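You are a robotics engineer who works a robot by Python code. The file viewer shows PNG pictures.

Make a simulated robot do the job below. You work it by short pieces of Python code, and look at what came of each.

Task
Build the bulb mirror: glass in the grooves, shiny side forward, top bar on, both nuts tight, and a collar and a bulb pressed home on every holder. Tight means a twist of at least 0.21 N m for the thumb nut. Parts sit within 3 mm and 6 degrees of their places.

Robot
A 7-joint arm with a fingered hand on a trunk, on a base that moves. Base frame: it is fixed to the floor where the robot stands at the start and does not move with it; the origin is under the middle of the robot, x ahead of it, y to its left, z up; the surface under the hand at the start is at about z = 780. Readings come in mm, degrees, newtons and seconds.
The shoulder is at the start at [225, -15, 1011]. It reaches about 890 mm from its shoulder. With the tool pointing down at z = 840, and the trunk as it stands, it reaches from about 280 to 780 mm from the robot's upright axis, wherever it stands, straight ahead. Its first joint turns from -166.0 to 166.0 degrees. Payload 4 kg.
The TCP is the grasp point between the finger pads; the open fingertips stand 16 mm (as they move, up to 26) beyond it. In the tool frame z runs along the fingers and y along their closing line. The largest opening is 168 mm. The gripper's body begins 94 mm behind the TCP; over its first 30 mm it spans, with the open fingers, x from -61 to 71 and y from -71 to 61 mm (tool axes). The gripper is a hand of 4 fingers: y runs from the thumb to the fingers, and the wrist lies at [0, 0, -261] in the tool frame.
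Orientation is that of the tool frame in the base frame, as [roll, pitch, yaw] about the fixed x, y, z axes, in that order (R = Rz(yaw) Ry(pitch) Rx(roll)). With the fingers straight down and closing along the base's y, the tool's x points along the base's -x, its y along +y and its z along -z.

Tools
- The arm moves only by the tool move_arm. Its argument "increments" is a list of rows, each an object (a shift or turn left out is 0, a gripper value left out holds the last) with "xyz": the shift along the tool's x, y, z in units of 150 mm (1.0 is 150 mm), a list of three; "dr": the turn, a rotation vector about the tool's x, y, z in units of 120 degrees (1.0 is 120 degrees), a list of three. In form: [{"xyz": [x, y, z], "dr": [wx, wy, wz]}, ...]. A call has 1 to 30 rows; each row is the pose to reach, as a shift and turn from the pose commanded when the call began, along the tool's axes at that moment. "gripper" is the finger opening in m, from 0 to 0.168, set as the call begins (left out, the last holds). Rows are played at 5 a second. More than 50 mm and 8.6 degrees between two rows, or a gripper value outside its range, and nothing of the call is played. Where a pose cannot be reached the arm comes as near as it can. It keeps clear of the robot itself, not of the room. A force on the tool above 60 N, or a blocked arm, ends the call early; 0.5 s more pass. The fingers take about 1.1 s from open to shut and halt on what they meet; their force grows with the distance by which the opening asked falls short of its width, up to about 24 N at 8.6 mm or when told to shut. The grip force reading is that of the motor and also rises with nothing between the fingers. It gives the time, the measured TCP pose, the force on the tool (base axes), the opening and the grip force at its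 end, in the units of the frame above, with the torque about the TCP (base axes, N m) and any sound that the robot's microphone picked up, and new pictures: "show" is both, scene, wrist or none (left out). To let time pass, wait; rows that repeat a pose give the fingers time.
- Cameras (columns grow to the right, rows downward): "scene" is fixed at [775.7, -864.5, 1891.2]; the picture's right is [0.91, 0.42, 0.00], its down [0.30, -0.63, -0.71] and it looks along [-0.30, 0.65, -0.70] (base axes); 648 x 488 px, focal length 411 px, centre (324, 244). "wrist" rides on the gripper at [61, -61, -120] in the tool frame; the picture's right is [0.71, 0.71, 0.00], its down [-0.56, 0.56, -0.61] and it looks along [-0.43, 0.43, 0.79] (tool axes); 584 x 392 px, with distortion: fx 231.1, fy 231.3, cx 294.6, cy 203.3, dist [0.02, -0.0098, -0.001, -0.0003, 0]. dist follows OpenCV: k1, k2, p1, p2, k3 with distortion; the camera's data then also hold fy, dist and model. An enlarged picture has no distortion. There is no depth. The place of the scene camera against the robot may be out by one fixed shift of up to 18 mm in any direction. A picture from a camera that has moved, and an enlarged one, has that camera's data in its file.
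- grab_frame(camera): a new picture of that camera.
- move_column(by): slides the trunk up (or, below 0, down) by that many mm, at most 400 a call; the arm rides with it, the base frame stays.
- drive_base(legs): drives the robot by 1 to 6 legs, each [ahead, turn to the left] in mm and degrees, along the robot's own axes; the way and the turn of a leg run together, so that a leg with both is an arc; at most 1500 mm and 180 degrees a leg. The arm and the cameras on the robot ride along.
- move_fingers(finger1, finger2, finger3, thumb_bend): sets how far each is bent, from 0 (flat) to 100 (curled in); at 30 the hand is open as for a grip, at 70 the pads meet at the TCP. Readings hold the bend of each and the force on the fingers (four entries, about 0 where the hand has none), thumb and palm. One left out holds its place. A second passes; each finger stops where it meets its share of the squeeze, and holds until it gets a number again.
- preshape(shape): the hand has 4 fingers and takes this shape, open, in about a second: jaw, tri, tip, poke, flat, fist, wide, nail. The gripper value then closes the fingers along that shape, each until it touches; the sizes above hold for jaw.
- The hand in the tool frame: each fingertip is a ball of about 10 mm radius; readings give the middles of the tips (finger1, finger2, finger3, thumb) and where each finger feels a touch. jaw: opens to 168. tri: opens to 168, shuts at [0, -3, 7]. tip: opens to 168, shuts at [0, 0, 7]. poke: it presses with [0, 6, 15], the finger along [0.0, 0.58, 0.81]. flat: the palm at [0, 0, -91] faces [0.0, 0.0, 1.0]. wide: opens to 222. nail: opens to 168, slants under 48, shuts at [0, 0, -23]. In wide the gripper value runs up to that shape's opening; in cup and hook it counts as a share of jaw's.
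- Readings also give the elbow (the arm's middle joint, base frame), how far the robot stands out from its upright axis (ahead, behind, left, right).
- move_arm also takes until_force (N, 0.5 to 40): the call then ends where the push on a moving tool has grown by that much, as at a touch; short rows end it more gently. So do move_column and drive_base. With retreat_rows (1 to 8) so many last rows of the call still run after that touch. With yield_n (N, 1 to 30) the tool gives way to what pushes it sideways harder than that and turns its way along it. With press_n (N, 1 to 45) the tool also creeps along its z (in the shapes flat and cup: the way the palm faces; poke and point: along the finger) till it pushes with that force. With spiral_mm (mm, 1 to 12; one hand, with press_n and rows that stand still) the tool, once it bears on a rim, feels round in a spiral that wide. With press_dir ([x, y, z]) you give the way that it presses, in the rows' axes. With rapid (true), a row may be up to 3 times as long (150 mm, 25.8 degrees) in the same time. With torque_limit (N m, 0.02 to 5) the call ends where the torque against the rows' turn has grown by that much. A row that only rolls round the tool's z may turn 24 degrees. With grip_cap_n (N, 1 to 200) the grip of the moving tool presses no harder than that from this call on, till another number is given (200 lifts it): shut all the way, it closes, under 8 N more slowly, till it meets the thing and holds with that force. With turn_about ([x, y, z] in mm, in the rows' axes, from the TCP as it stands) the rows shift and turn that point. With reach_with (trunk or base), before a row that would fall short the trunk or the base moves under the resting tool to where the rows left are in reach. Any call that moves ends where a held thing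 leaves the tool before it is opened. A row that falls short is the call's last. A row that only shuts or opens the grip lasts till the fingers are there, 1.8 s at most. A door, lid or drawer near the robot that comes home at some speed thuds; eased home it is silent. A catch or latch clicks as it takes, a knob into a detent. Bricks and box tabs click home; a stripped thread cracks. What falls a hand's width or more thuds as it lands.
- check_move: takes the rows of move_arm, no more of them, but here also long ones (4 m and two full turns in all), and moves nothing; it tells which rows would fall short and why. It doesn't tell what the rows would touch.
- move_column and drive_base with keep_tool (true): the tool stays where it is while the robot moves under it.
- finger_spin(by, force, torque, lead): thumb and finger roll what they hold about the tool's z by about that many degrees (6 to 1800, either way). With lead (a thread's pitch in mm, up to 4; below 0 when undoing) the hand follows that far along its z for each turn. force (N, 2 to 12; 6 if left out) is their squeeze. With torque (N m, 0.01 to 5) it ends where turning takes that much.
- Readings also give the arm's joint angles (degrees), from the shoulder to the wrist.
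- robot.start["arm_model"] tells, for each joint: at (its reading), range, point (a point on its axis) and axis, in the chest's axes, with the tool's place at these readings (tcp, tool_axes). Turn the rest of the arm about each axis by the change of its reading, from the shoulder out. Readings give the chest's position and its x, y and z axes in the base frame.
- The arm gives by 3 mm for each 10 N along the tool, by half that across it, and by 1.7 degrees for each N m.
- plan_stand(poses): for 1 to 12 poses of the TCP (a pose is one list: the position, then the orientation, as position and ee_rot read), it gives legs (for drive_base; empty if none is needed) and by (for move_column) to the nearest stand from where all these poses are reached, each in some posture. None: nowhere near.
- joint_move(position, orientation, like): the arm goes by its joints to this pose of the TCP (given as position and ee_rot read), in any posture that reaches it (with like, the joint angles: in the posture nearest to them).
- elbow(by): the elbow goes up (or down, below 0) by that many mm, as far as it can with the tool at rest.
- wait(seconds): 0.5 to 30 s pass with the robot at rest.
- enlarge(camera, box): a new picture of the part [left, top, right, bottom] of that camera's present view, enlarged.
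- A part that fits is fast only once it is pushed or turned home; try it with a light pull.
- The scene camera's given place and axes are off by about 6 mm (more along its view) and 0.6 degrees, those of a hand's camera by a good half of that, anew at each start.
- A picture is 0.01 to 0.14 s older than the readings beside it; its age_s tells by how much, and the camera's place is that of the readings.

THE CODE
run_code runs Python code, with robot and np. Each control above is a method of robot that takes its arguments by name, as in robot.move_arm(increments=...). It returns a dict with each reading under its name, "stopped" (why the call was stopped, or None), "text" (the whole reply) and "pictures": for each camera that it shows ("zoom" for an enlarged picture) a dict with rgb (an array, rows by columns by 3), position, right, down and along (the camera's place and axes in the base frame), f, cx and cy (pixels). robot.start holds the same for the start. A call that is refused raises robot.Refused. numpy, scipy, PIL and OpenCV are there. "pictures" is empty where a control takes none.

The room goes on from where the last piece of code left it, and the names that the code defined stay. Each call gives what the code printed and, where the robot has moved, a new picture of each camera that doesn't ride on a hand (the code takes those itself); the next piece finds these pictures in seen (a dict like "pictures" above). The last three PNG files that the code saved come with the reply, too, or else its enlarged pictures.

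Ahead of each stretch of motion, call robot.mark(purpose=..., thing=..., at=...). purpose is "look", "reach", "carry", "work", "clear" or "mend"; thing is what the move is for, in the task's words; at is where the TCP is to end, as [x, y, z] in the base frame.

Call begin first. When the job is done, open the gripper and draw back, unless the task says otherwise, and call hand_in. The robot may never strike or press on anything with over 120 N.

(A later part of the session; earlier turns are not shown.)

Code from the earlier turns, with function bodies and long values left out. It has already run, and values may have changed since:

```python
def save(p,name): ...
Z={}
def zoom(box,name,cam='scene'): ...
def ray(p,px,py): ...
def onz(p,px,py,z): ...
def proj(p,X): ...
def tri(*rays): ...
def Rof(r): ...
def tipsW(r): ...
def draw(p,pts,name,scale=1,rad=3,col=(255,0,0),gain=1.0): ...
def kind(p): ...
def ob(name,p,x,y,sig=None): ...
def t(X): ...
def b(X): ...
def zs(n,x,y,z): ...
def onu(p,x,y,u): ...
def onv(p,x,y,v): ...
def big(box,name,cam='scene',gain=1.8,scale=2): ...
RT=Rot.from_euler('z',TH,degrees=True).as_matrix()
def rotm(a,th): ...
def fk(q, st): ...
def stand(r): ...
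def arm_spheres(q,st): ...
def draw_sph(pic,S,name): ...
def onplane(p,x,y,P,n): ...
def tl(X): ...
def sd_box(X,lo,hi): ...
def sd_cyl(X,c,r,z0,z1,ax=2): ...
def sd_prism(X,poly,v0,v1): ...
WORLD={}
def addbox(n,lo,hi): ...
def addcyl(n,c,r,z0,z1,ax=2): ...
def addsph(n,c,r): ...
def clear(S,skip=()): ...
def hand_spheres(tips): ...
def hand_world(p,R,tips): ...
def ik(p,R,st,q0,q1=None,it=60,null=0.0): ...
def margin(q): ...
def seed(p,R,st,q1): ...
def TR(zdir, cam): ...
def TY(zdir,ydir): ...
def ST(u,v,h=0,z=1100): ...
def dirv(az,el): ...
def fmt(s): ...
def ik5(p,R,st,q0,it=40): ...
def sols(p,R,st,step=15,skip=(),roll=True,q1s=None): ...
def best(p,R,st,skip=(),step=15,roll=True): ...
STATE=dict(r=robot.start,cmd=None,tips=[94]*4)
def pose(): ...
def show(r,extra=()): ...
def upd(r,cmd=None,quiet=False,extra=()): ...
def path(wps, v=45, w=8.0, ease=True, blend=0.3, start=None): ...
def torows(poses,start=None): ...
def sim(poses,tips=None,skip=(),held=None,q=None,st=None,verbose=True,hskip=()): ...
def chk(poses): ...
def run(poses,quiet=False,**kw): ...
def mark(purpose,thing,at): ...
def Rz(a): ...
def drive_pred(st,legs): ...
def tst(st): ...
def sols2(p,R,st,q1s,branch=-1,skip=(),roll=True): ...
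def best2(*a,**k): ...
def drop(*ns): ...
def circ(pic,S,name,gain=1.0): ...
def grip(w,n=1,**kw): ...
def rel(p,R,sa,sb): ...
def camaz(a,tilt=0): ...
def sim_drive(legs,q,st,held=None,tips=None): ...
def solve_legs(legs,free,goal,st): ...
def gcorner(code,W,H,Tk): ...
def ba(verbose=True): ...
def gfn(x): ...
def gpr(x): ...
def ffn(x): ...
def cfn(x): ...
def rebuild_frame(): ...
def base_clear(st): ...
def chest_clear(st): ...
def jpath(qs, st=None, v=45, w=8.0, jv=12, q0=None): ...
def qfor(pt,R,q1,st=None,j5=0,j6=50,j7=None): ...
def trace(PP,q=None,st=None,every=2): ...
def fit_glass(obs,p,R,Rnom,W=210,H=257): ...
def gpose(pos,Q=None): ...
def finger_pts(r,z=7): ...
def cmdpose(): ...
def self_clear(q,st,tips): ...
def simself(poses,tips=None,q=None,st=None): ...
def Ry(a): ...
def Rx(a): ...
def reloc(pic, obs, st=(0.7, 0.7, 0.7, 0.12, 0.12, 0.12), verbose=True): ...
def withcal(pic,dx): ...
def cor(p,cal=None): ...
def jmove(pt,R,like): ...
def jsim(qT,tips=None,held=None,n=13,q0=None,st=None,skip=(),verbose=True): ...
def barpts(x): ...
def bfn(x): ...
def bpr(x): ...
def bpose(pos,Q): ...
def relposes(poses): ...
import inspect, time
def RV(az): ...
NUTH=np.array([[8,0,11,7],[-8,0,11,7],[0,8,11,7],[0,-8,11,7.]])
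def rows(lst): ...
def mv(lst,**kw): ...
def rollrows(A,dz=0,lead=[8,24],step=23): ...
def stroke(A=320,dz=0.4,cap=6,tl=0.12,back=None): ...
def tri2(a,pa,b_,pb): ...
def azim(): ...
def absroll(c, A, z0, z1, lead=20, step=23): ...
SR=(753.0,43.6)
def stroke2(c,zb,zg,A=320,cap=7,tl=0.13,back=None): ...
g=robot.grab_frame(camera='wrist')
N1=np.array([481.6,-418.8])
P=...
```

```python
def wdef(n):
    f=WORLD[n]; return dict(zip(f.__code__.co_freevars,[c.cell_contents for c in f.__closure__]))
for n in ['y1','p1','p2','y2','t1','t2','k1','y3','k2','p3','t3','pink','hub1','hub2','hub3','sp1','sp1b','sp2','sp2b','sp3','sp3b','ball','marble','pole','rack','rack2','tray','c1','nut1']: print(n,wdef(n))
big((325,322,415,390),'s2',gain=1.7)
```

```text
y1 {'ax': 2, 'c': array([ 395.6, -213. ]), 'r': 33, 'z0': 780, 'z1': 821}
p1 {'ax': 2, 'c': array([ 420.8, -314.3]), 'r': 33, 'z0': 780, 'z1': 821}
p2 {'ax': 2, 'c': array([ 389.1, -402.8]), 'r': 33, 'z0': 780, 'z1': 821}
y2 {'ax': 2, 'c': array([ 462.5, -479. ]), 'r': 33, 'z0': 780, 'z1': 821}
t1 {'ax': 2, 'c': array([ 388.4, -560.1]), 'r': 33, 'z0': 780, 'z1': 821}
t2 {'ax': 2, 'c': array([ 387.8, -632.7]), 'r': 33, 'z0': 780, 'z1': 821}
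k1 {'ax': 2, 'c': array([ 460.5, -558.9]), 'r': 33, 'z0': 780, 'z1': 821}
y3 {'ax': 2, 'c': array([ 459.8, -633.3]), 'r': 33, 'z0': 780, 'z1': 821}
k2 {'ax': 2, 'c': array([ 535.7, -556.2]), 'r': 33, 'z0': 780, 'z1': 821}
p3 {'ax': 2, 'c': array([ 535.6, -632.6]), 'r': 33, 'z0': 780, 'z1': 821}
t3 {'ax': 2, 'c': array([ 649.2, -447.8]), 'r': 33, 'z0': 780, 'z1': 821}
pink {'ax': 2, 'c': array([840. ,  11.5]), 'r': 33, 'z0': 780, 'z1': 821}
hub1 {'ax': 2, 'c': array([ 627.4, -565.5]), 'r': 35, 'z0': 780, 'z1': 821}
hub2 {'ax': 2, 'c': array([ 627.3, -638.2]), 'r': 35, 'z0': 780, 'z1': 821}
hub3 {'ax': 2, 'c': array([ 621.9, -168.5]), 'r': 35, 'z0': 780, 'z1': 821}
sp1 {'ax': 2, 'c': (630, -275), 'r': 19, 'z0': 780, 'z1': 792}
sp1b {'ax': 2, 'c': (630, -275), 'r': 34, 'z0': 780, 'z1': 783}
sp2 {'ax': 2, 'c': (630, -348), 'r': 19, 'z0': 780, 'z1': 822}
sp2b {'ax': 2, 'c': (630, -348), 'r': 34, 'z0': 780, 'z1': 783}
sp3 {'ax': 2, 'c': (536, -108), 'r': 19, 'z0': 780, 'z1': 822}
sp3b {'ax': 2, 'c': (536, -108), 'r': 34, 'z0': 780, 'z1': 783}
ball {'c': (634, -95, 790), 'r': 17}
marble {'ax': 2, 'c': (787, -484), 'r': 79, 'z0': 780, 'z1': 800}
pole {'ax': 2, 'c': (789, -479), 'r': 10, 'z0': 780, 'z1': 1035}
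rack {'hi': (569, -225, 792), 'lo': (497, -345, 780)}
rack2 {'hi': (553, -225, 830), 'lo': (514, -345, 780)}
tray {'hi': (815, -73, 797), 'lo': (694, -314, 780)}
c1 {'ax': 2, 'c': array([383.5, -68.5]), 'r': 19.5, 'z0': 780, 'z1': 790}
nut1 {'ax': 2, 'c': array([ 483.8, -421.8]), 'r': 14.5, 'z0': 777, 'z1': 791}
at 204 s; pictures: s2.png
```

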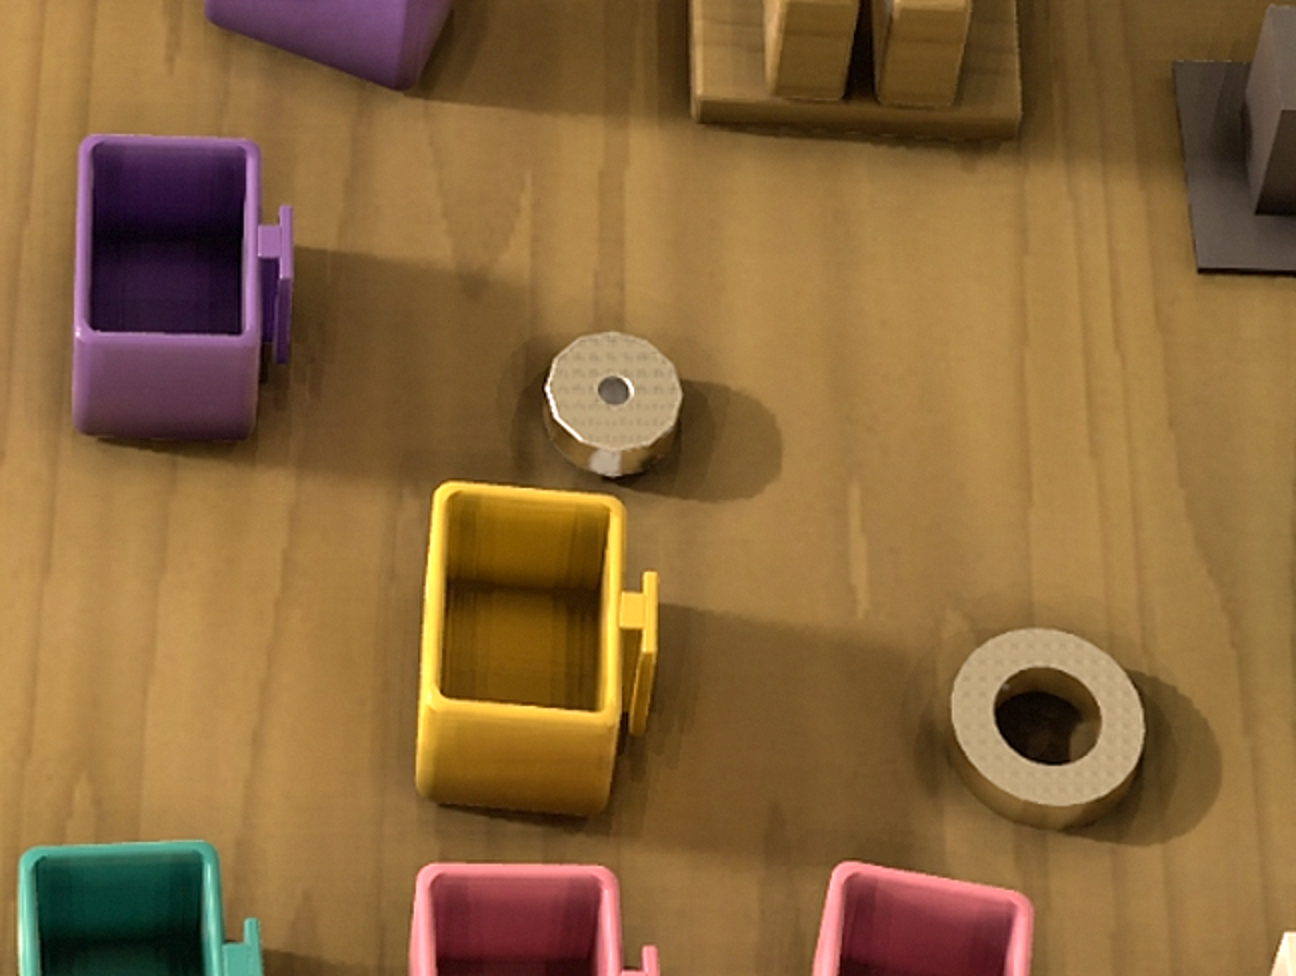

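```python
for px in [(433,481),(628,496),(619,720),(421,706)]: print(zs('s2',*px,821))
print('bottom',[zs('s2',*px,780) for px in [(417,798),(610,815)]])
print('clip',zs('s2',650,575,817),zs('s2',648,660,817))
print('nut',zs('s2',614,390,794),'c4',zs('s2',1047,716,789))
for px in [(80,134),(262,138),(258,342),(74,338)]: print(zs('s2',*px,821))
```

```text
[ 443.5 -458.3  821. ]
[ 482. -459.  821.]
[ 479.9 -507.1  821. ]
[ 442.  -506.8  821. ]
bottom [array([ 443.1, -504.4,  780. ]), array([ 481. , -505.4,  780. ])]
clip [ 486.5 -473.7  817. ] [ 485.9 -492.   817. ]
nut [ 481.3 -419.   794. ] c4 [ 566.6 -483.3  789. ]
[ 369.1 -382.6  821. ]
[ 406.8 -381.   821. ]
[ 407.8 -429.3  821. ]
[ 370.7 -430.9  821. ]
at 204 s; pictures: none, as the robot has not moved
```

```python
addbox('y2',(442,-507.5,780),(482,-458,823)); addbox('y2c',(482,-494,780),(488,-473,820))
addbox('p2',(369,-431,780),(414,-381,823))
addbox('k2',(514,-584,780),(563,-530,823))
N1=np.array([481.4,-419.0])
for az in range(135,180,4):
    print(az,clear(hand_world(b(np.array([*N1,797.5])),RV(az),[26]*4),skip=('nut1','table'))[:3])
def rollpath(wps,a0,a1,v=48):
    # straight-ish path through wps with the roll spread over it
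    P=path([(w,pose()[1]) for w in wps],v=v,w=8)
    X=np.array([pose()[0]]+[p for p,R in P]); s=np.cumsum(np.linalg.norm(np.diff(X,axis=0),axis=1)); s/=s[-1]
    return P,s
a0=azim()
P,s=rollpath([(753,43,1172),(690,-120,1160),(500,-390,940),(*N1,865)],a0,155)
f=np.clip((s-0.02)/0.9,0,1)
P=[(p,RV(a0+(155-a0)*k)) for (p,R),k in zip(P,f)]
sim(P[1:],tips=[26]*4,skip=('nut1',)); trace(P)
```

```text
135 [(-11.6, 'y2', 24), (-5.2, 'y2c', 24), (4.6, 'p2', 33)]
139 [(-8.2, 'y2', 24), (-5.1, 'y2c', 24), (4.7, 'p2', 33)]
143 [(-5.1, 'y2', 25), (-4.8, 'y2c', 24), (4.8, 'p2', 33)]
147 [(-3.4, 'y2c', 24), (-2.5, 'y2', 25), (5.2, 'p2', 33)]
151 [(-0.8, 'y2c', 24), (0.2, 'y2', 25), (6.2, 'p2', 33)]
155 [(2.2, 'y2c', 24), (2.8, 'y2', 25), (8.2, 'p2', 33)]
159 [(5.4, 'y2c', 24), (5.5, 'y2', 25), (10.9, 'p2', 33)]
163 [(5.5, 'y2', 34), (8.8, 'y2c', 24), (14.0, 'p2', 33)]
167 [(2.3, 'y2', 34), (12.1, 'y2c', 24), (17.4, 'p2', 33)]
171 [(-0.6, 'y2', 34), (15.5, 'y2c', 24), (20.3, 'p1', 3)]
175 [(-3.3, 'y2', 34), (18.9, 'y2c', 24), (20.8, 'p2', 3)]
179 [(-5.8, 'y2', 34), (17.5, 'p2', 3), (20.1, 'rack2', 13)]
sim rows 16 err 0.0002 margin 14 arm (108.2, 'card', 2, 3) hand (15.9, 'nutR', 37, 0) held  q [51, 12, 24, 115, 0, 41, -83]
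0 [ 753.   43. 1164.] [-19.  24.  15.  64.  -0. 100. 151.] tilt 0
2 [ 727.  -25. 1167.] [-11.  25.   9.  72.  -0.  99. 121.] tilt 0
4 [ 693. -107. 1157.] [-1. 24.  5. 80. -0. 96. 85.] tilt 0
6 [ 653. -173. 1117.] [ 9. 24. -0. 93. -0. 87. 50.] tilt 0
8 [ 610. -234. 1067.] [ 19.  23.  -2. 105.  -0.  77.  15.] tilt 0
10 [ 567. -295. 1017.] [ 30.  20.   0. 113.  -0.  67. -20.] tilt 0
12 [ 524. -356.  968.] [ 41.  16.   7. 115.  -0.  58. -54.] tilt 0
14 [ 491. -404.  904.] [ 50.  12.  18. 116.  -0.  47. -81.] tilt 0
16 [ 481. -419.  865.] [ 51.  12.  24. 115.  -0.  41. -83.] tilt 0
at 204 s; pictures: none, as the robot has not moved
```

```python
mark('clear','thumb nut',(753,43,1172))
r=grip(0.034,n=1)
STATE['tips']=[26]*4
a0=azim()
P,s=rollpath([(753,43,1172),(690,-120,1160),(500,-390,940),(*N1,860)],a0,161)
f=np.clip((s-s[0])/(0.93-s[0]),0,1)
P=[(p,RV(a0+(161-a0)*k)) for (p,R),k in zip(P,f)]
mark('reach','thumb nut',(*N1,797.5))
try:
    r=run(P)
except robot.Refused as e: print(e)
big((0,0,584,392),'w1',cam='wrist',gain=1.5)
big((240,90,350,200),'w2',cam='wrist',gain=1.5)
```

```text
t=204.9 stop: None | tcp [ 752.6   43.4 1144.3] z [0.0, -0.006, -1.0] y [-0.935, -0.353, 0.002] | F [ 0.  -0.4  0.1] T [-0.01, -0.01, 0.01] | w 33.2 gf 0.0 [0.0, 0.0, 0.1, 0.1, 0.0, 0.0] | q [-21, 27, 14, 70, -4, 96, 156] cz 1094.8
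    mean force : [-0.06, -0.35, 0.12]
    joints allow a turn about the tool's z of : [20.0, -350.0]
    stops so far : 1
    fingertips [[26.5, 0.6, 6.0], [0.5, 26.2, 7.0], [-25.9, -0.1, 7.6], [0.2, -25.3, 6.5]]
row 2 steps farther than a row can; nothing moved
at 205 s; pictures: scene, w1.png, w2.png
```

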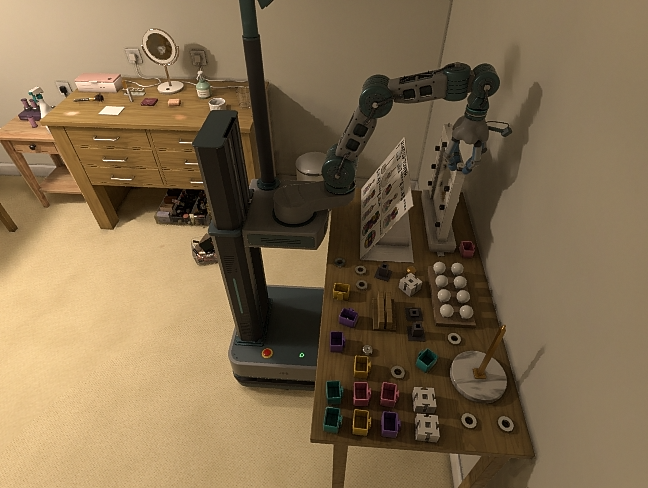

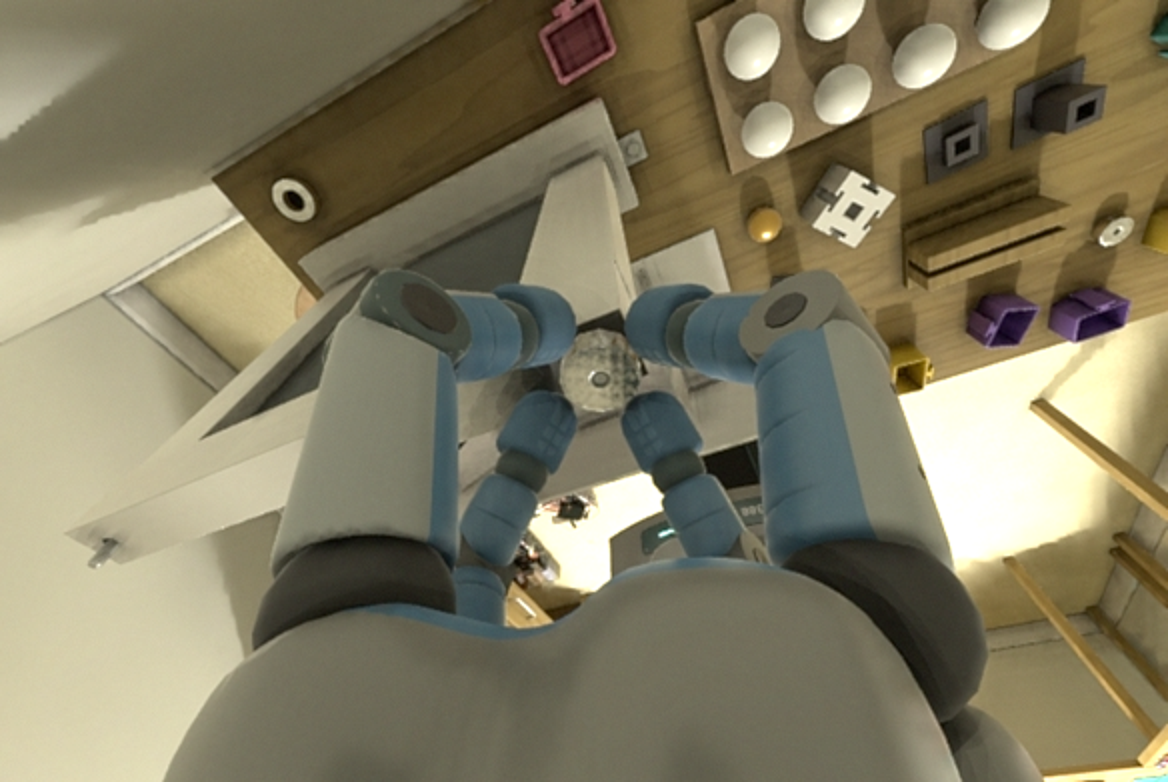

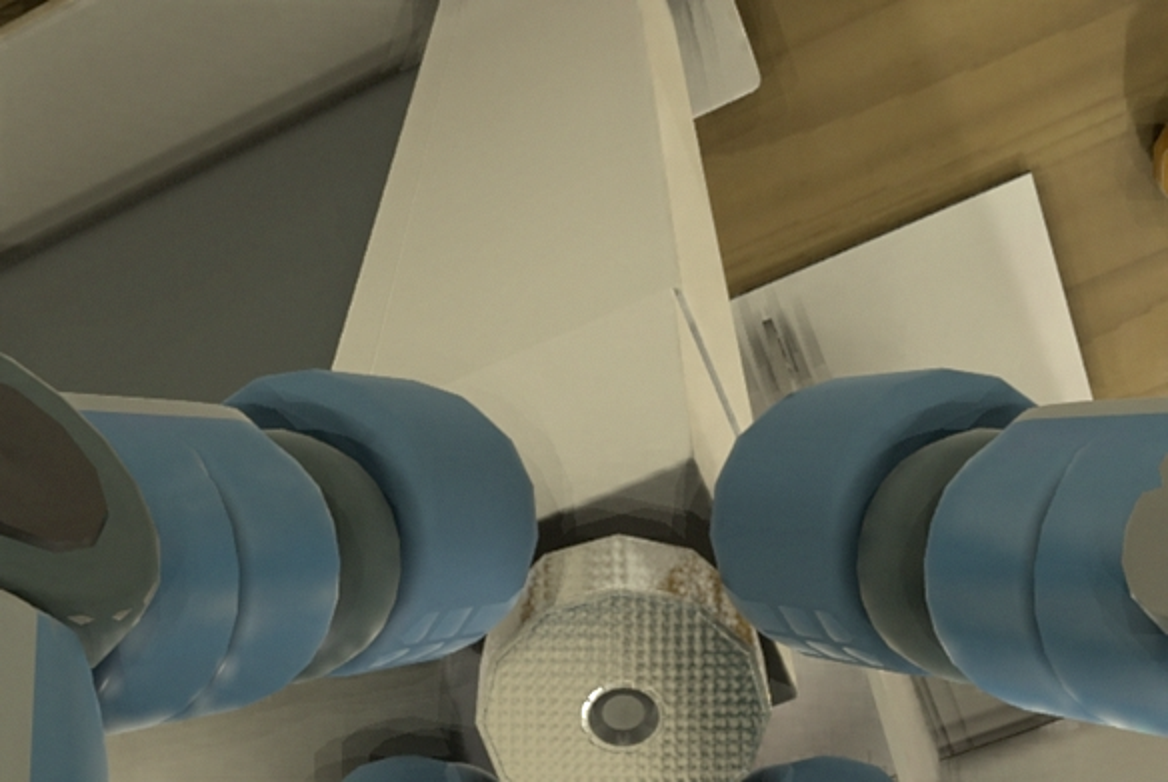

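```python
big((120,72,175,127),'c8a',cam='wrist',gain=1.5)
print('c8',zs('w1',293,198,789))
a0=azim()
P=path([((753,43,1170),RV(a0+8)),((690,-120,1160),RV(a0+65)),((500,-390,940),RV(150)),((*N1,860),RV(161))],v=48,w=8.4)
sim(P[1:],tips=[26]*4,skip=('nut1',))
r=run(P)
big((240,90,350,200),'w2',cam='wrist',gain=1.5)
big((0,0,584,392),'w1',cam='wrist',gain=1.5)
```

```text
c8 [852.3 320.1 789. ]
sim rows 24 err 0.0002 margin 14 arm (104.9, 'wall', 20, 0) hand (13.8, 'nutR', 37, 1) held  q [53, 9, 25, 115, 0, 40, -88]
t=210.4 stop: None | tcp [ 481.5 -420.8  860.4] z [-0.002, -0.001, -1.0] y [0.9, 0.437, -0.002] | F [-0.1 -0.4 -0.1] T [0.0, 0.01, -0.01] | w 32.9 gf 0.1 [0.0, 0.0, 0.0, 0.0, 0.0, 0.1] | q [57, 3, 25, 115, 0, 40, -86] cz 1094.9
    joints allow a turn about the tool's z of : [270.0, -90.0]
    stops so far : 1
at 210 s; pictures: scene, c8a.png, w2.png, w1.png
```

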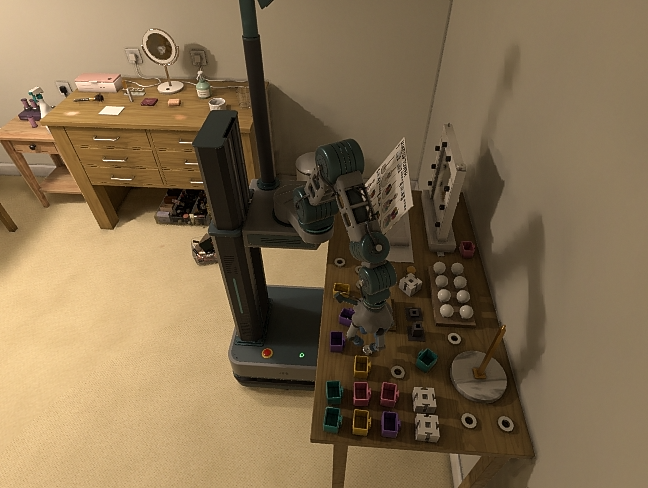

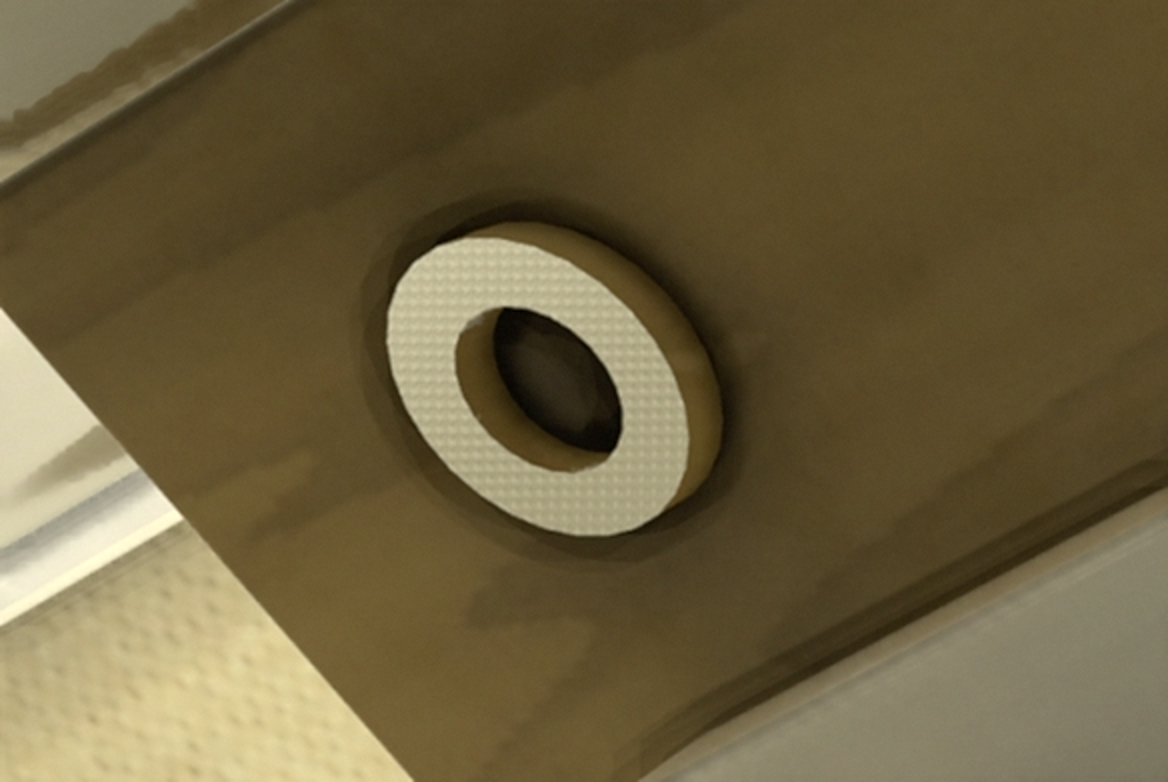

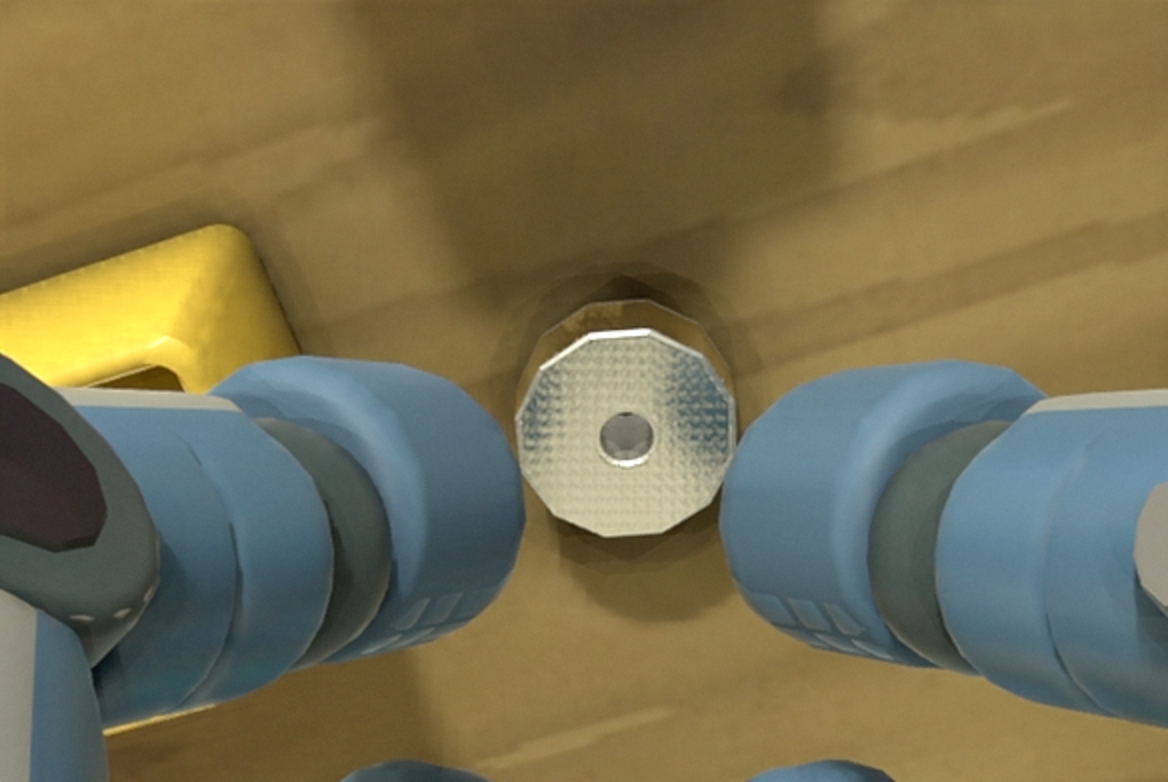

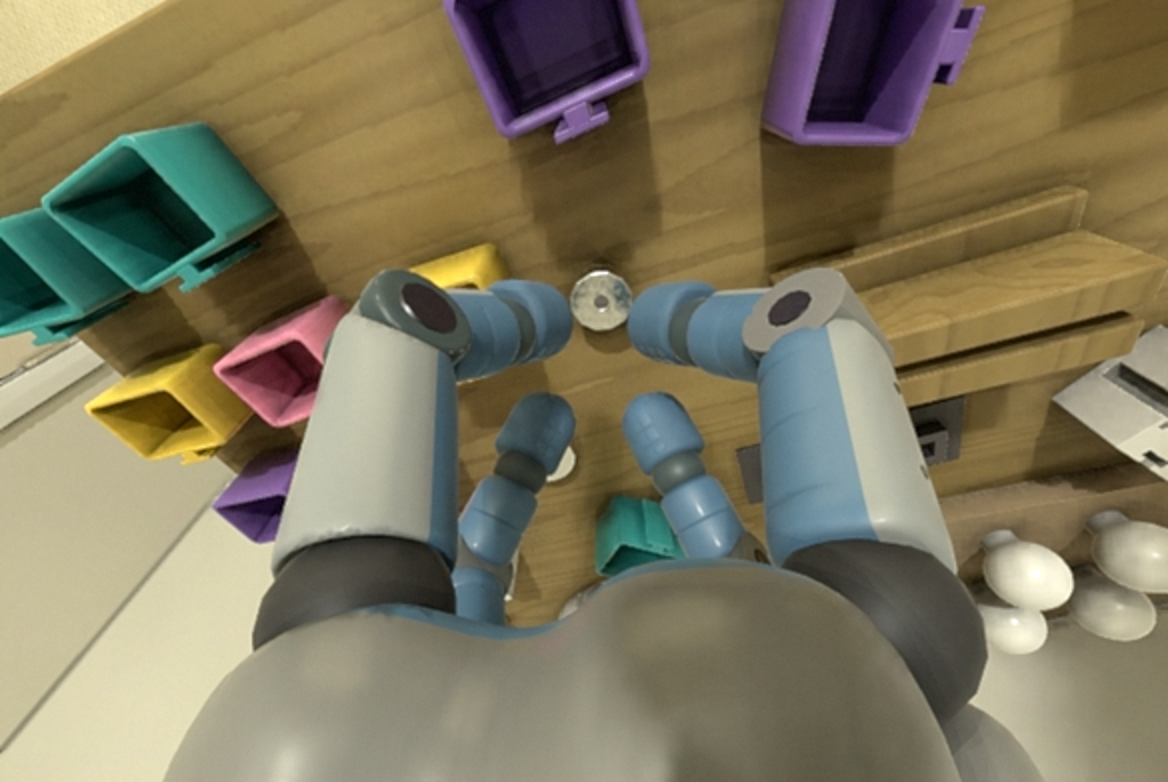

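```python
for z in (792,794,796): print(z,zs('w2',626,438,z), np.linalg.norm(zs('w2',516,435,z)-zs('w2',737,435,z)))
print('cup corner',zs('w2',165,338,822),zs('w2',228,226,780))
big((478,245,584,335),'bulbs1',cam='wrist',gain=1.5)
```

```text
792 [ 481.6 -418.   792. ] 27.408469200982086
794 [ 480.7 -417.8  794. ] 27.120857679808704
796 [ 479.8 -417.5  796. ] 26.833246158635266
cup corner [ 442.4 -454.5  822. ] [ 444.6 -456.7  780. ]
at 210 s; pictures: bulbs1.png
```

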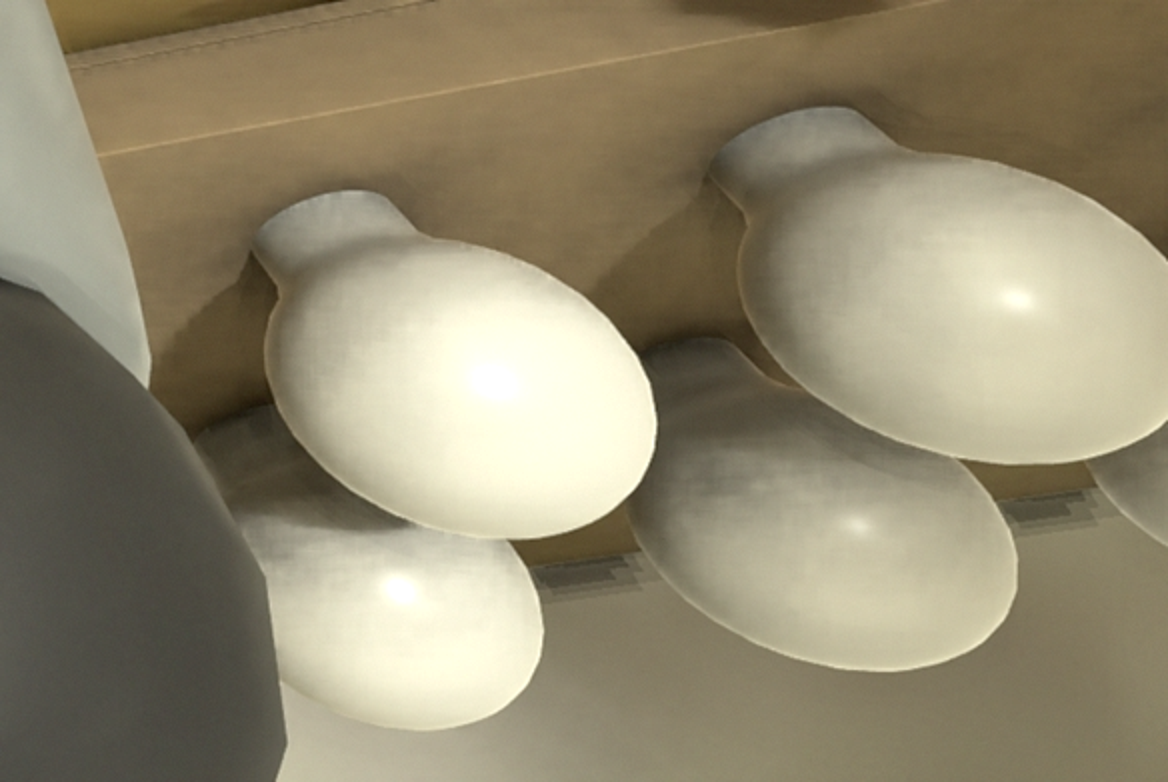

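```python
N1=np.array([481.3,-418.0])
P=path([((*N1,815),RV(161)),((*N1,799),RV(161))],v=25,w=8)
r=run(P)
big((200,90,400,250),'w2',cam='wrist',gain=1.4)
```

```text
t=211.8 stop: None | tcp [ 483.1 -417.5  798.8] z [0.007, 0.002, -1.0] y [0.896, 0.443, 0.007] | F [-0.5 -0.   1.1] T [-0.05, -0.0, 0.02] | w 32.9 gf 0.1 [0.0, 0.0, 0.1, 0.1, 0.1, 0.1] | q [57, 4, 34, 116, 0, 30, -87] cz 1094.9
    joints allow a turn about the tool's z of : [270.0, -90.0]
    stops so far : 1
at 212 s; pictures: scene, w2.png
```

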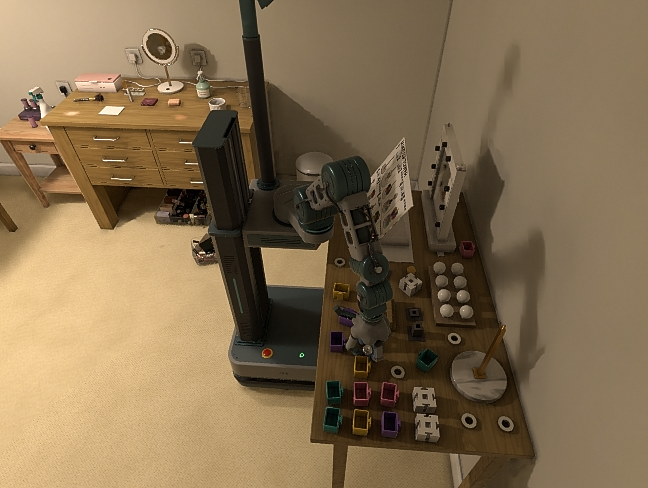

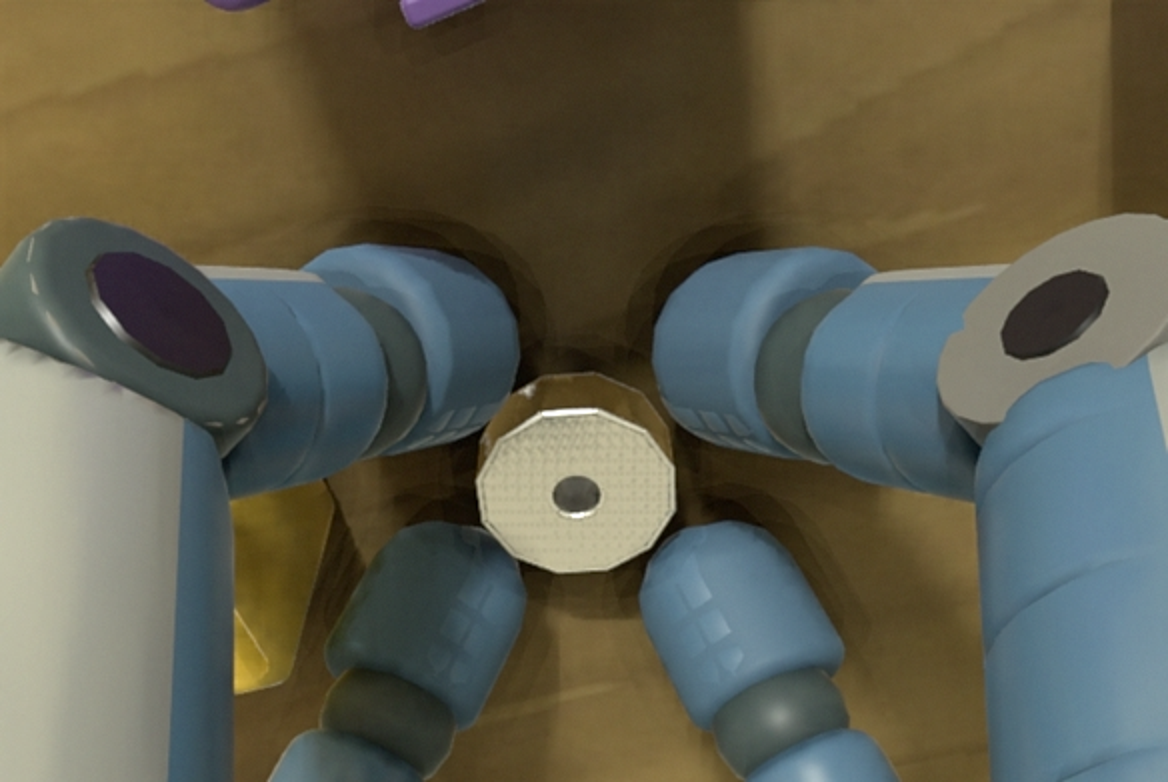

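```python
r=grip(0.0,n=3,grip_cap_n=10,press_n=2)
STATE['tips']=[21]*4
WORLD.pop('nut1',None)
SL=(753.6,314.6)
P=path([((483,-417.5,850),RV(163)),((560,-330,1020),RV(200)),((680,-100,1160),RV(250)),((735,150,1190),RV(295)),((*SL,1184),RV(328))],v=48,w=8.4)
s=sim(P[1:],tips=[21]*4,held=NUTH); trace(P)
```

```text
t=213.7 stop: None | tcp [ 480.7 -418.7  798.7] z [0.008, -0.0, -1.0] y [0.896, 0.443, 0.007] | F [ 0.3 -0.1  2.8] T [-0.03, -0.01, -0.02] | w 22.3 gf 10.5 [8.4, 9.9, 10.0, 0.1, 10.5, 0.1] | q [57, 4, 34, 116, 0, 29, -87] cz 1094.9
    mean force : [-0.2, -0.04, 2.53]
    touch : [[14.2, -0.9, 5.9], [1.2, 14.4, 7.3], [-14.1, 0.7, 7.1], [-1.1, -12.5, 7.3]]
    joints allow a turn about the tool's z of : [270.0, -90.0]
    stops so far : 1
    fingertips [[20.3, 0.0, 6.0], [0.3, 21.6, 7.3], [-20.5, -0.1, 7.4], [-0.3, -20.7, 7.4]]
sim rows 22 err 0.0524 margin 0 arm (101.5, 'wall', 19, 19) hand (25.4, 'nutR', 37, 14) held (28.5, 'nutR', 3, 14) q [-35, 9, 36, 28, 0, 115, -167]
0 [ 482. -418.  820.] [ 57.   3.  31. 116.  -0.  33. -87.] tilt 0
2 [ 503. -395.  894.] [ 56.   0.  18. 117.  -0.  45. -94.] tilt 0
4 [ 538. -355.  971.] [  53.   -4.    8.  114.    0.   58. -103.] tilt nan
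6 [ 574. -303. 1035.] [  49.   -9.    1.  109.    0.   71. -110.] tilt nan
8 [ 612. -230. 1081.] [  43.  -15.   -3.  104.    0.   79. -115.] tilt 0
10 [ 651. -156. 1126.] [  36.  -19.   -3.   94.   -0.   88. -119.] tilt nan
12 [ 683.  -76. 1159.] [  28.  -24.    0.   84.   -0.   95. -123.] tilt 0
14 [ 705.   14. 1174.] [  20.  -28.    5.   76.   -0.   99. -128.] tilt 0
16 [ 725.  105. 1185.] [  12.  -30.   13.   64.   -0.  104. -134.] tilt 0
18 [ 740.  193. 1188.] [   2.  -28.   23.   48.   -0.  109. -143.] tilt nan
20 [ 749.  275. 1185.] [ -25.   -1.   34.   31.   -0.  115. -160.] tilt 0
22 [ 754.  315. 1184.] [ -35.    9.   36.   28.    0.  115. -167.] tilt 0
at 214 s; pictures: scene
```

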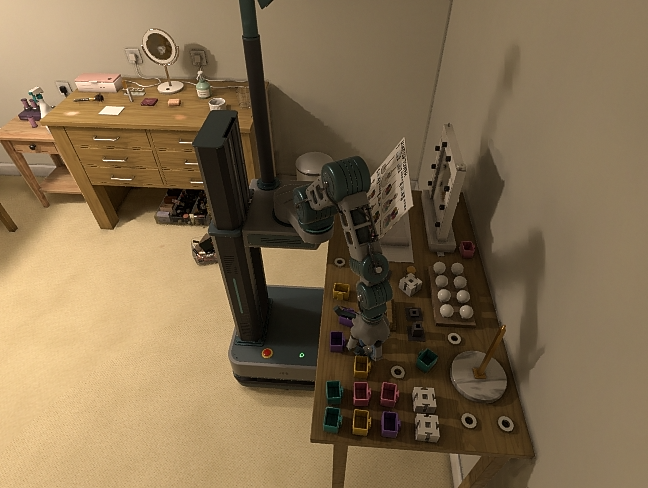

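```python
P=path([((481,-418.5,850),RV(163)),((560,-330,1020),RV(200)),((680,-100,1160),RV(250)),((728,150,1180),RV(290)),((*SL,1175),RV(314))],v=48,w=8.4)
s=sim(P[1:],tips=[21]*4,held=NUTH); trace(P[-8:],q=None) if False else None
print(chk(P))
```

```text
sim rows 22 err 0.0240 margin 0 arm (100.2, 'wall', 19, 20) hand (22.6, 'studL', 27, 20) held (20.3, 'studL', 1, 21) q [-34, 7, 39, 26, 0, 115, -153]
check: would fall short: row 22, 23 (row 22: joint 6 at its end (1 is at the shoulder); short by 11.0 mm and 1.0 degrees; no clear posture reaches the last pose from here; it does with the base 100.0 mm ahead and 0.0 to the left; it does with the tool turned by [5.0, -14.0, 0.0] degrees about the base axes; with reach_with the robot looks for a place from which the rows are in reach)
fingertips at the last pose, as now bent (base frame): [[597.0, 552.0, 1167.0], [571.0, 563.0, 1166.0], [583.0, 590.0, 1166.0], [609.0, 578.0, 1166.0]]
{'stopped': None, 'text': 'would fall short: row 22, 23 (row 22: joint 6 at its end (1 is at the shoulder); short by 11.0 mm and 1.0 degrees; no clear posture reaches the last pose from here; it does with the base 100.0 mm ahead and 0.0 to the left; it does with the tool turned by [5.0, -14.0, 0.0] degrees about the base axes; with reach_with the robot looks for a place from which the rows are in reach)\nfingertips at the last pose, as now bent (base frame): [[597.0, 552.0, 1167.0], [571.0, 563.0, 1166.0], [583.0, 590.0, 1166.0], [609.0, 578.0, 1166.0]]', 'would fall short': 'row 22, 23 (row 22: joint 6 at its end (1 is at the shoulder); short by 11.0 mm and 1.0 degrees; no clear posture reaches the last pose from here; it does with the base 100.0 mm ahead and 0.0 to the left; it does with the tool turned by [5.0, -14.0, 0.0] degrees about the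 base axes; with reach_with the robot looks for a place from which the rows are in reach)', 'fingertips at the last pose, as now bent (base frame)': [[597.0, 552.0, 1167.0], [571.0, 563.0, 1166.0], [583.0, 590.0, 1166.0], [609.0, 578.0, 1166.0]], 'pictures': {}}
at 214 s; pictures: scene
```

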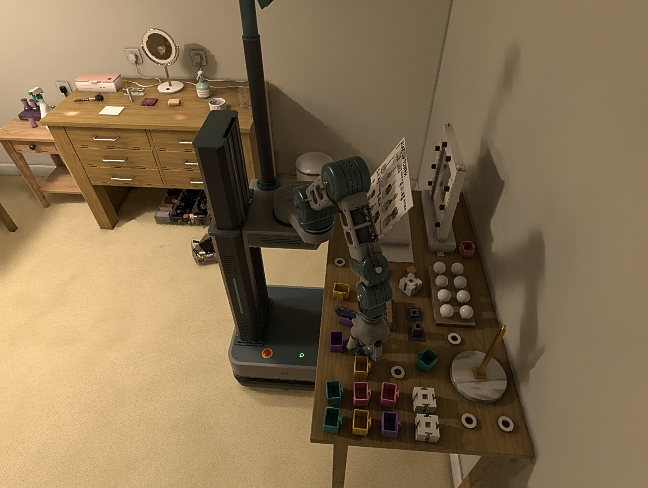

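```python
from PIL import Image, ImageDraw
def overlay(name,curves,out,gain=1.6):
    p=cor(Z[name]); im=Image.fromarray(np.clip(Z[name]['rgb'].astype(float)*gain,0,255).astype(np.uint8)); d=ImageDraw.Draw(im)
    for pts,col in curves:
        xy=[tuple(proj(p,b(np.array(x)))[:2]) for x in pts]
        d.line(xy,fill=col,width=1)
    im.save(out)
def circ(c,r,ax=2,n=48):
    a=np.linspace(0,2*np.pi,n+1); c=np.array(c,float); e=np.eye(3); i,j=[k for k in range(3) if k!=ax]
    return [c+r*(np.cos(x)*e[i]+np.sin(x)*e[j]) for x in a]
c=zs('c8a',539,388,790); print(c)
overlay('c8a',[(circ(c,19.1),'red'),(circ(c,10.35),'red'),(circ(c-[0,0,8],19.1),'lime'),(circ(c-[0,0,8],10.35),'lime'),(circ(c-[0,0,10],19.1),'cyan'),(circ(c-[0,0,10],10.35),'cyan'),(circ(c-[0,0,12],19.1),'yellow')],'o1.png')
c=zs('s2',1047,716,790); print(c)
overlay('s2',[(circ(c,19.1),'red'),(circ(c,10.35),'red'),(circ(c-[0,0,8],19.1),'lime'),(circ(c-[0,0,8],10.35),'lime'),(circ(c-[0,0,10],19.1),'cyan'),(circ(c-[0,0,10],10.35),'cyan')],'o2.png')
Image.open('o2.png').crop((900,590,1250,870)).resize((1050,840),Image.LANCZOS).save('o2.png')
```

```text
[849.8 320.9 790. ]
[ 566.5 -483.8  790. ]
at 214 s; pictures: o1.png, o2.png
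```

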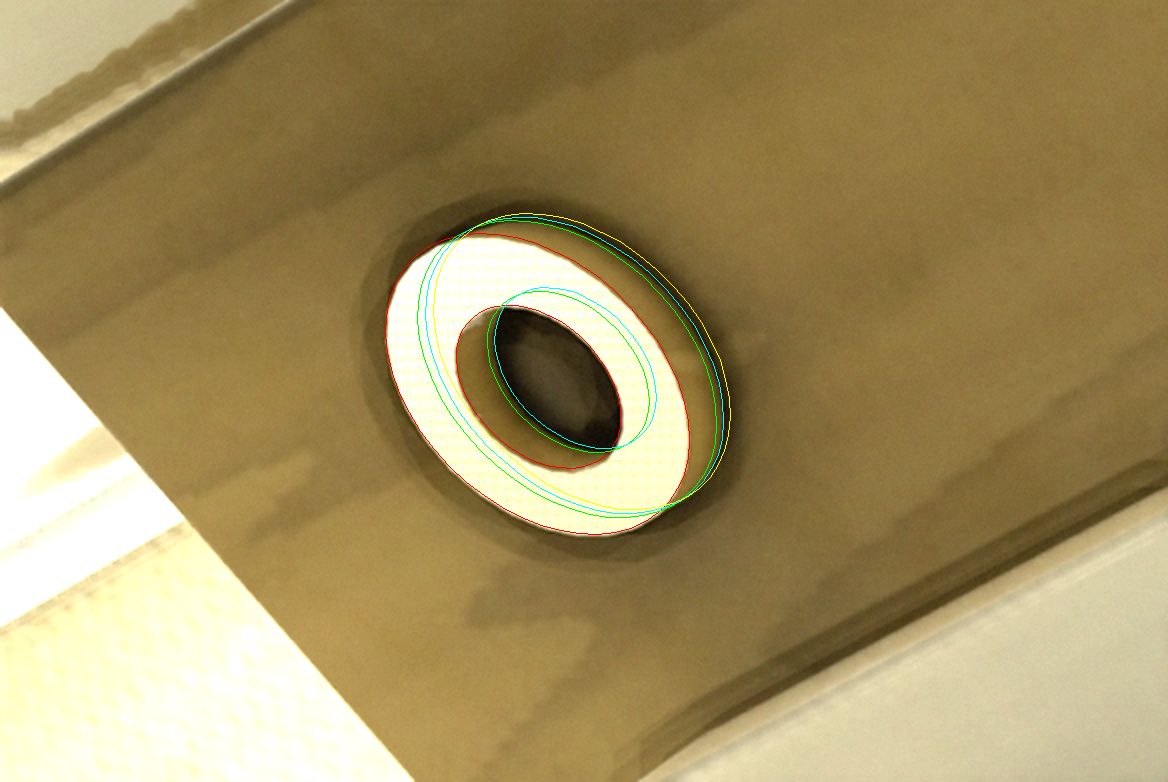

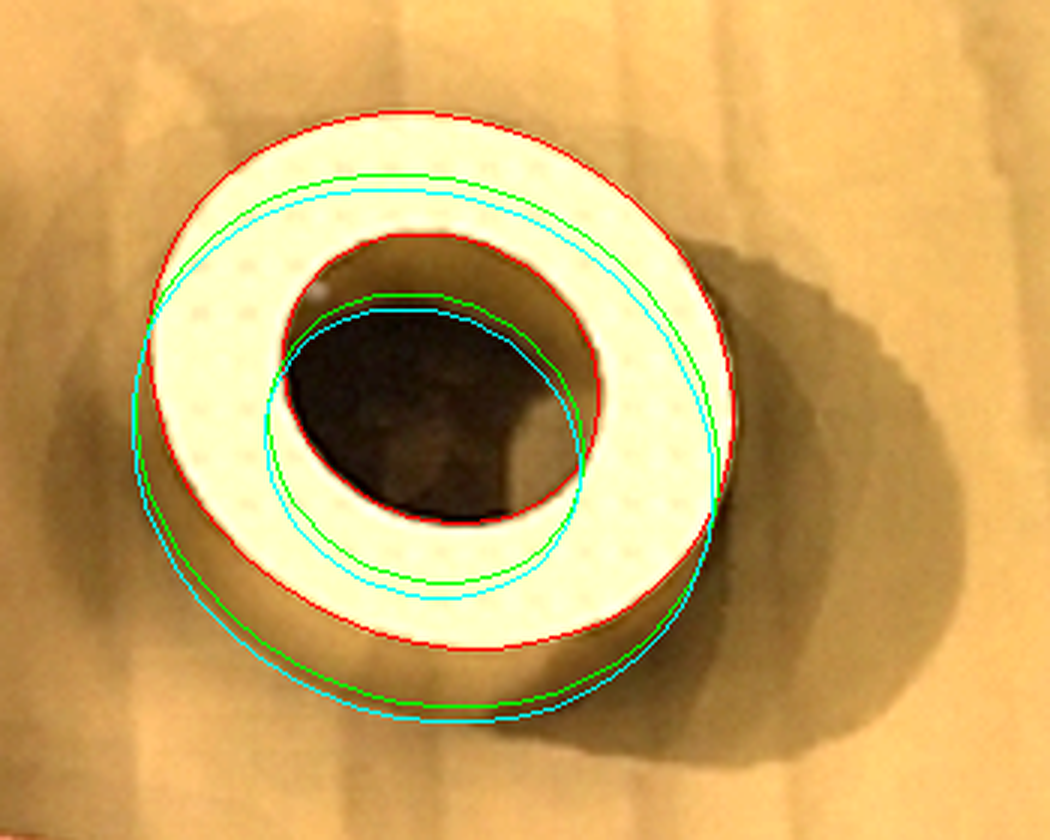

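```python
HP={'R1':(54.1,878.3),'R2':(54.1,958.0),'R3':(54.1,1038.2),'L1':(304.3,878.3),'L2':(304.3,958.0),'L3':(304.3,1038.2),'T1':(137.5,1101.5),'T2':(221.5,1101.5)}
for k,c in HP.items(): addcyl('h'+k,c,10,722.3,739,ax=0)
addcyl('nutL',(753.6,314.6),14,1124,1138.5)
EOPT={'up':np.array([-1,1,0])/2**.5,'A':np.array([1,1,0])/2**.5,'B':np.array([-1,-1,0])/2**.5,'low':np.array([1,-1,0])/2**.5}
def gripR(axis,s,alpha,e):
    # tool rotation (base frame) with the part's axis along `axis` (table), tool z leaning toward s by alpha
    al=np.radians(alpha); axis=np.array(axis,float); s=np.array(s,float); s=s-axis*(s@axis); s/=np.linalg.norm(s)
    d=np.cos(al)*axis+np.sin(al)*s; E=np.sin(al)*axis-np.cos(al)*s
    z=np.array([0,0,1.]); Mt=np.stack([e,np.cross(z,e),z],1); Mw=np.stack([E,np.cross(d,E),d],1)
    return RT@Mw@Mt.T
def a_t(alpha,e): al=np.radians(alpha); return np.cos(al)*np.array([0,0,1.])+np.sin(al)*e
def tipsX2(e,r,ru=22):
    F=np.array([[1,0,0],[0,1,0],[-1,0,0],[0,-1,0.]]); return [r if f@e>0 else ru for f in F]
def sdir(phi): return np.array([0,np.cos(np.radians(phi)),np.sin(np.radians(phi))])
def placepose(k,kind,alpha,phi,e,back=0):
    R=gripR((1,0,0),sdir(phi),alpha,e)
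    if kind=='c': pt=26*e+np.array([0,0,6.5])+13*a_t(alpha,e); W=np.array([737.5-back,*HP[k]])
    else: pt=np.array([0,0,6.5])+25.5*a_t(alpha,e); W=np.array([722.3-back,*HP[k]])
    return b(W)-R@pt,R
WR=np.array([[0,0,-215,36],[0,0,-261,52.]])
def handwrist(p,R,tips):
    H=hand_world(p,R,tips); X=WR.copy(); X[:,:3]=p+WR[:,:3]@R.T
    return np.vstack([H,X])
TIPI=[6,7,16,17,26,27,36,37]
def cl_place(k,kind,alpha,phi,e):
    w=(1e9,)
    for back,op in ((0,7),(25,0),(25,7)):
        p,R=placepose(k,kind,alpha,phi,e,back)
        tips=tipsX2(e,37+op) if kind=='c' else [27+op]*4
        S=handwrist(p,R,tips)
        m=np.ones(len(S),bool); m[TIPI]=False
        c=clear(S[m],skip=('h'+k,))[0]
        if c[0]<w[0]: w=c
    return w
t0=time.time()
for k,phis in (('R1',range(-30,31,15)),('R2',range(-30,31,15)),('R3',range(-90,16,15)),('L1',range(150,211,15)),('L2',range(150,211,15)),('L3',range(165,271,15)),('T1',[-90])):
    for kind in 'cb':
        out=[]
        for alpha in ((25,30,35,40,45,50,55) if k!='T1' else (0.1,10,20,30)):
            bst=max(((cl_place(k,kind,alpha,phi,e),phi,en) for phi in phis for en,e in EOPT.items()),key=lambda x:x[0][0])
            out.append('%d:%.0f %s/%d(%d,%s)'%(alpha,bst[0][0],bst[0][1],bst[0][2],bst[1],bst[2]))
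        print(k,kind,' | '.join(out))
print(time.time()-t0)
```

```text
R1 c 25:-30 card/33(-30,up) | 30:-30 card/33(-30,up) | 35:-28 card/33(-30,up) | 40:-17 card/34(0,up) | 45:-13 gusR/17(0,A) | 50:-10 gusR/18(0,A) | 55:-9 gusR/19(-15,A)
R1 b 25:-29 card/33(-30,up) | 30:-30 card/33(-30,up) | 35:-20 card/34(15,up) | 40:-12 gusR/10(0,low) | 45:-14 gusR/10(0,low) | 50:-7 gusR/19(0,A) | 55:-11 gusR/10(-15,B)
R2 c 25:-31 card/33(15,up) | 30:-33 card/33(0,up) | 35:-31 card/34(0,up) | 40:-32 card/34(30,up) | 45:-20 card/34(30,up) | 50:-10 sp3/38(30,A) | 55:-9 card/31(15,A)
R2 b 25:-31 card/32(0,up) | 30:-32 card/32(-15,up) | 35:-30 card/33(15,up) | 40:-28 card/34(30,up) | 45:-18 card/7(30,up) | 50:-18 sp3/38(30,up) | 55:-12 gusR/18(15,A)
R3 c 25:-16 card/0(-90,up) | 30:-10 card/0(-90,up) | 35:-10 card/2(-90,up) | 40:-11 card/24(-60,up) | 45:-9 card/26(-60,up) | 50:-7 card/2(-90,up) | 55:-8 card/3(-90,up)
R3 b 25:-7 card/1(-90,up) | 30:-10 card/27(-90,up) | 35:-12 card/25(-60,up) | 40:-10 card/25(-60,up) | 45:-9 card/27(-60,up) | 50:-10 card/3(-90,up) | 55:-4 card/3(-90,up)
L1 c 25:-30 card/33(210,up) | 30:-21 card/37(165,up) | 35:-10 gusL/10(165,B) | 40:-10 gusL/10(150,B) | 45:-5 gusL/18(195,A) | 50:2 card/23(195,A) | 55:3 gusL/19(195,A)
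L1 b 25:-26 card/34(165,up) | 30:-14 card/33(165,B) | 35:-13 card/7(180,B) | 40:-6 gusL/12(180,B) | 45:-2 gusL/12(180,B) | 50:2 gusL/12(180,B) | 55:6 gusL/29(180,A)
L2 c 25:-31 card/33(165,up) | 30:-33 card/33(180,up) | 35:-28 card/33(180,up) | 40:-22 card/31(150,up) | 45:-14 card/31(150,up) | 50:-5 gusL/26(150,A) | 55:0 gusL/26(150,A)
L2 b 25:-31 card/32(180,up) | 30:-32 card/32(195,up) | 35:-25 card/30(150,up) | 40:-21 card/32(180,up) | 45:-14 card/30(150,up) | 50:-11 card/30(165,up) | 55:-0 card/16(165,A)
L3 c 25:-16 card/0(270,up) | 30:-10 card/0(270,up) | 35:-10 card/2(270,up) | 40:-11 card/0(240,up) | 45:-9 card/2(240,up) | 50:-7 card/2(270,up) | 55:-8 card/3(270,up)
L3 b 25:-7 card/1(270,up) | 30:-10 card/3(270,up) | 35:-12 card/1(240,up) | 40:-10 card/1(240,up) | 45:-9 card/3(240,up) | 50:-10 card/27(270,up) | 55:-4 card/3(270,up)
T1 c 0:-15 card/6(-90,up) | 10:2 card/18(-90,A) | 20:10 card/2(-90,up) | 30:13 bar/13(-90,up)
T1 b 0:4 card/18(-90,A) | 10:8 card/3(-90,up) | 20:18 card/3(-90,up) | 30:29 card/3(-90,up)
46.407272815704346
at 214 s; pictures: none, as the robot has not moved
```

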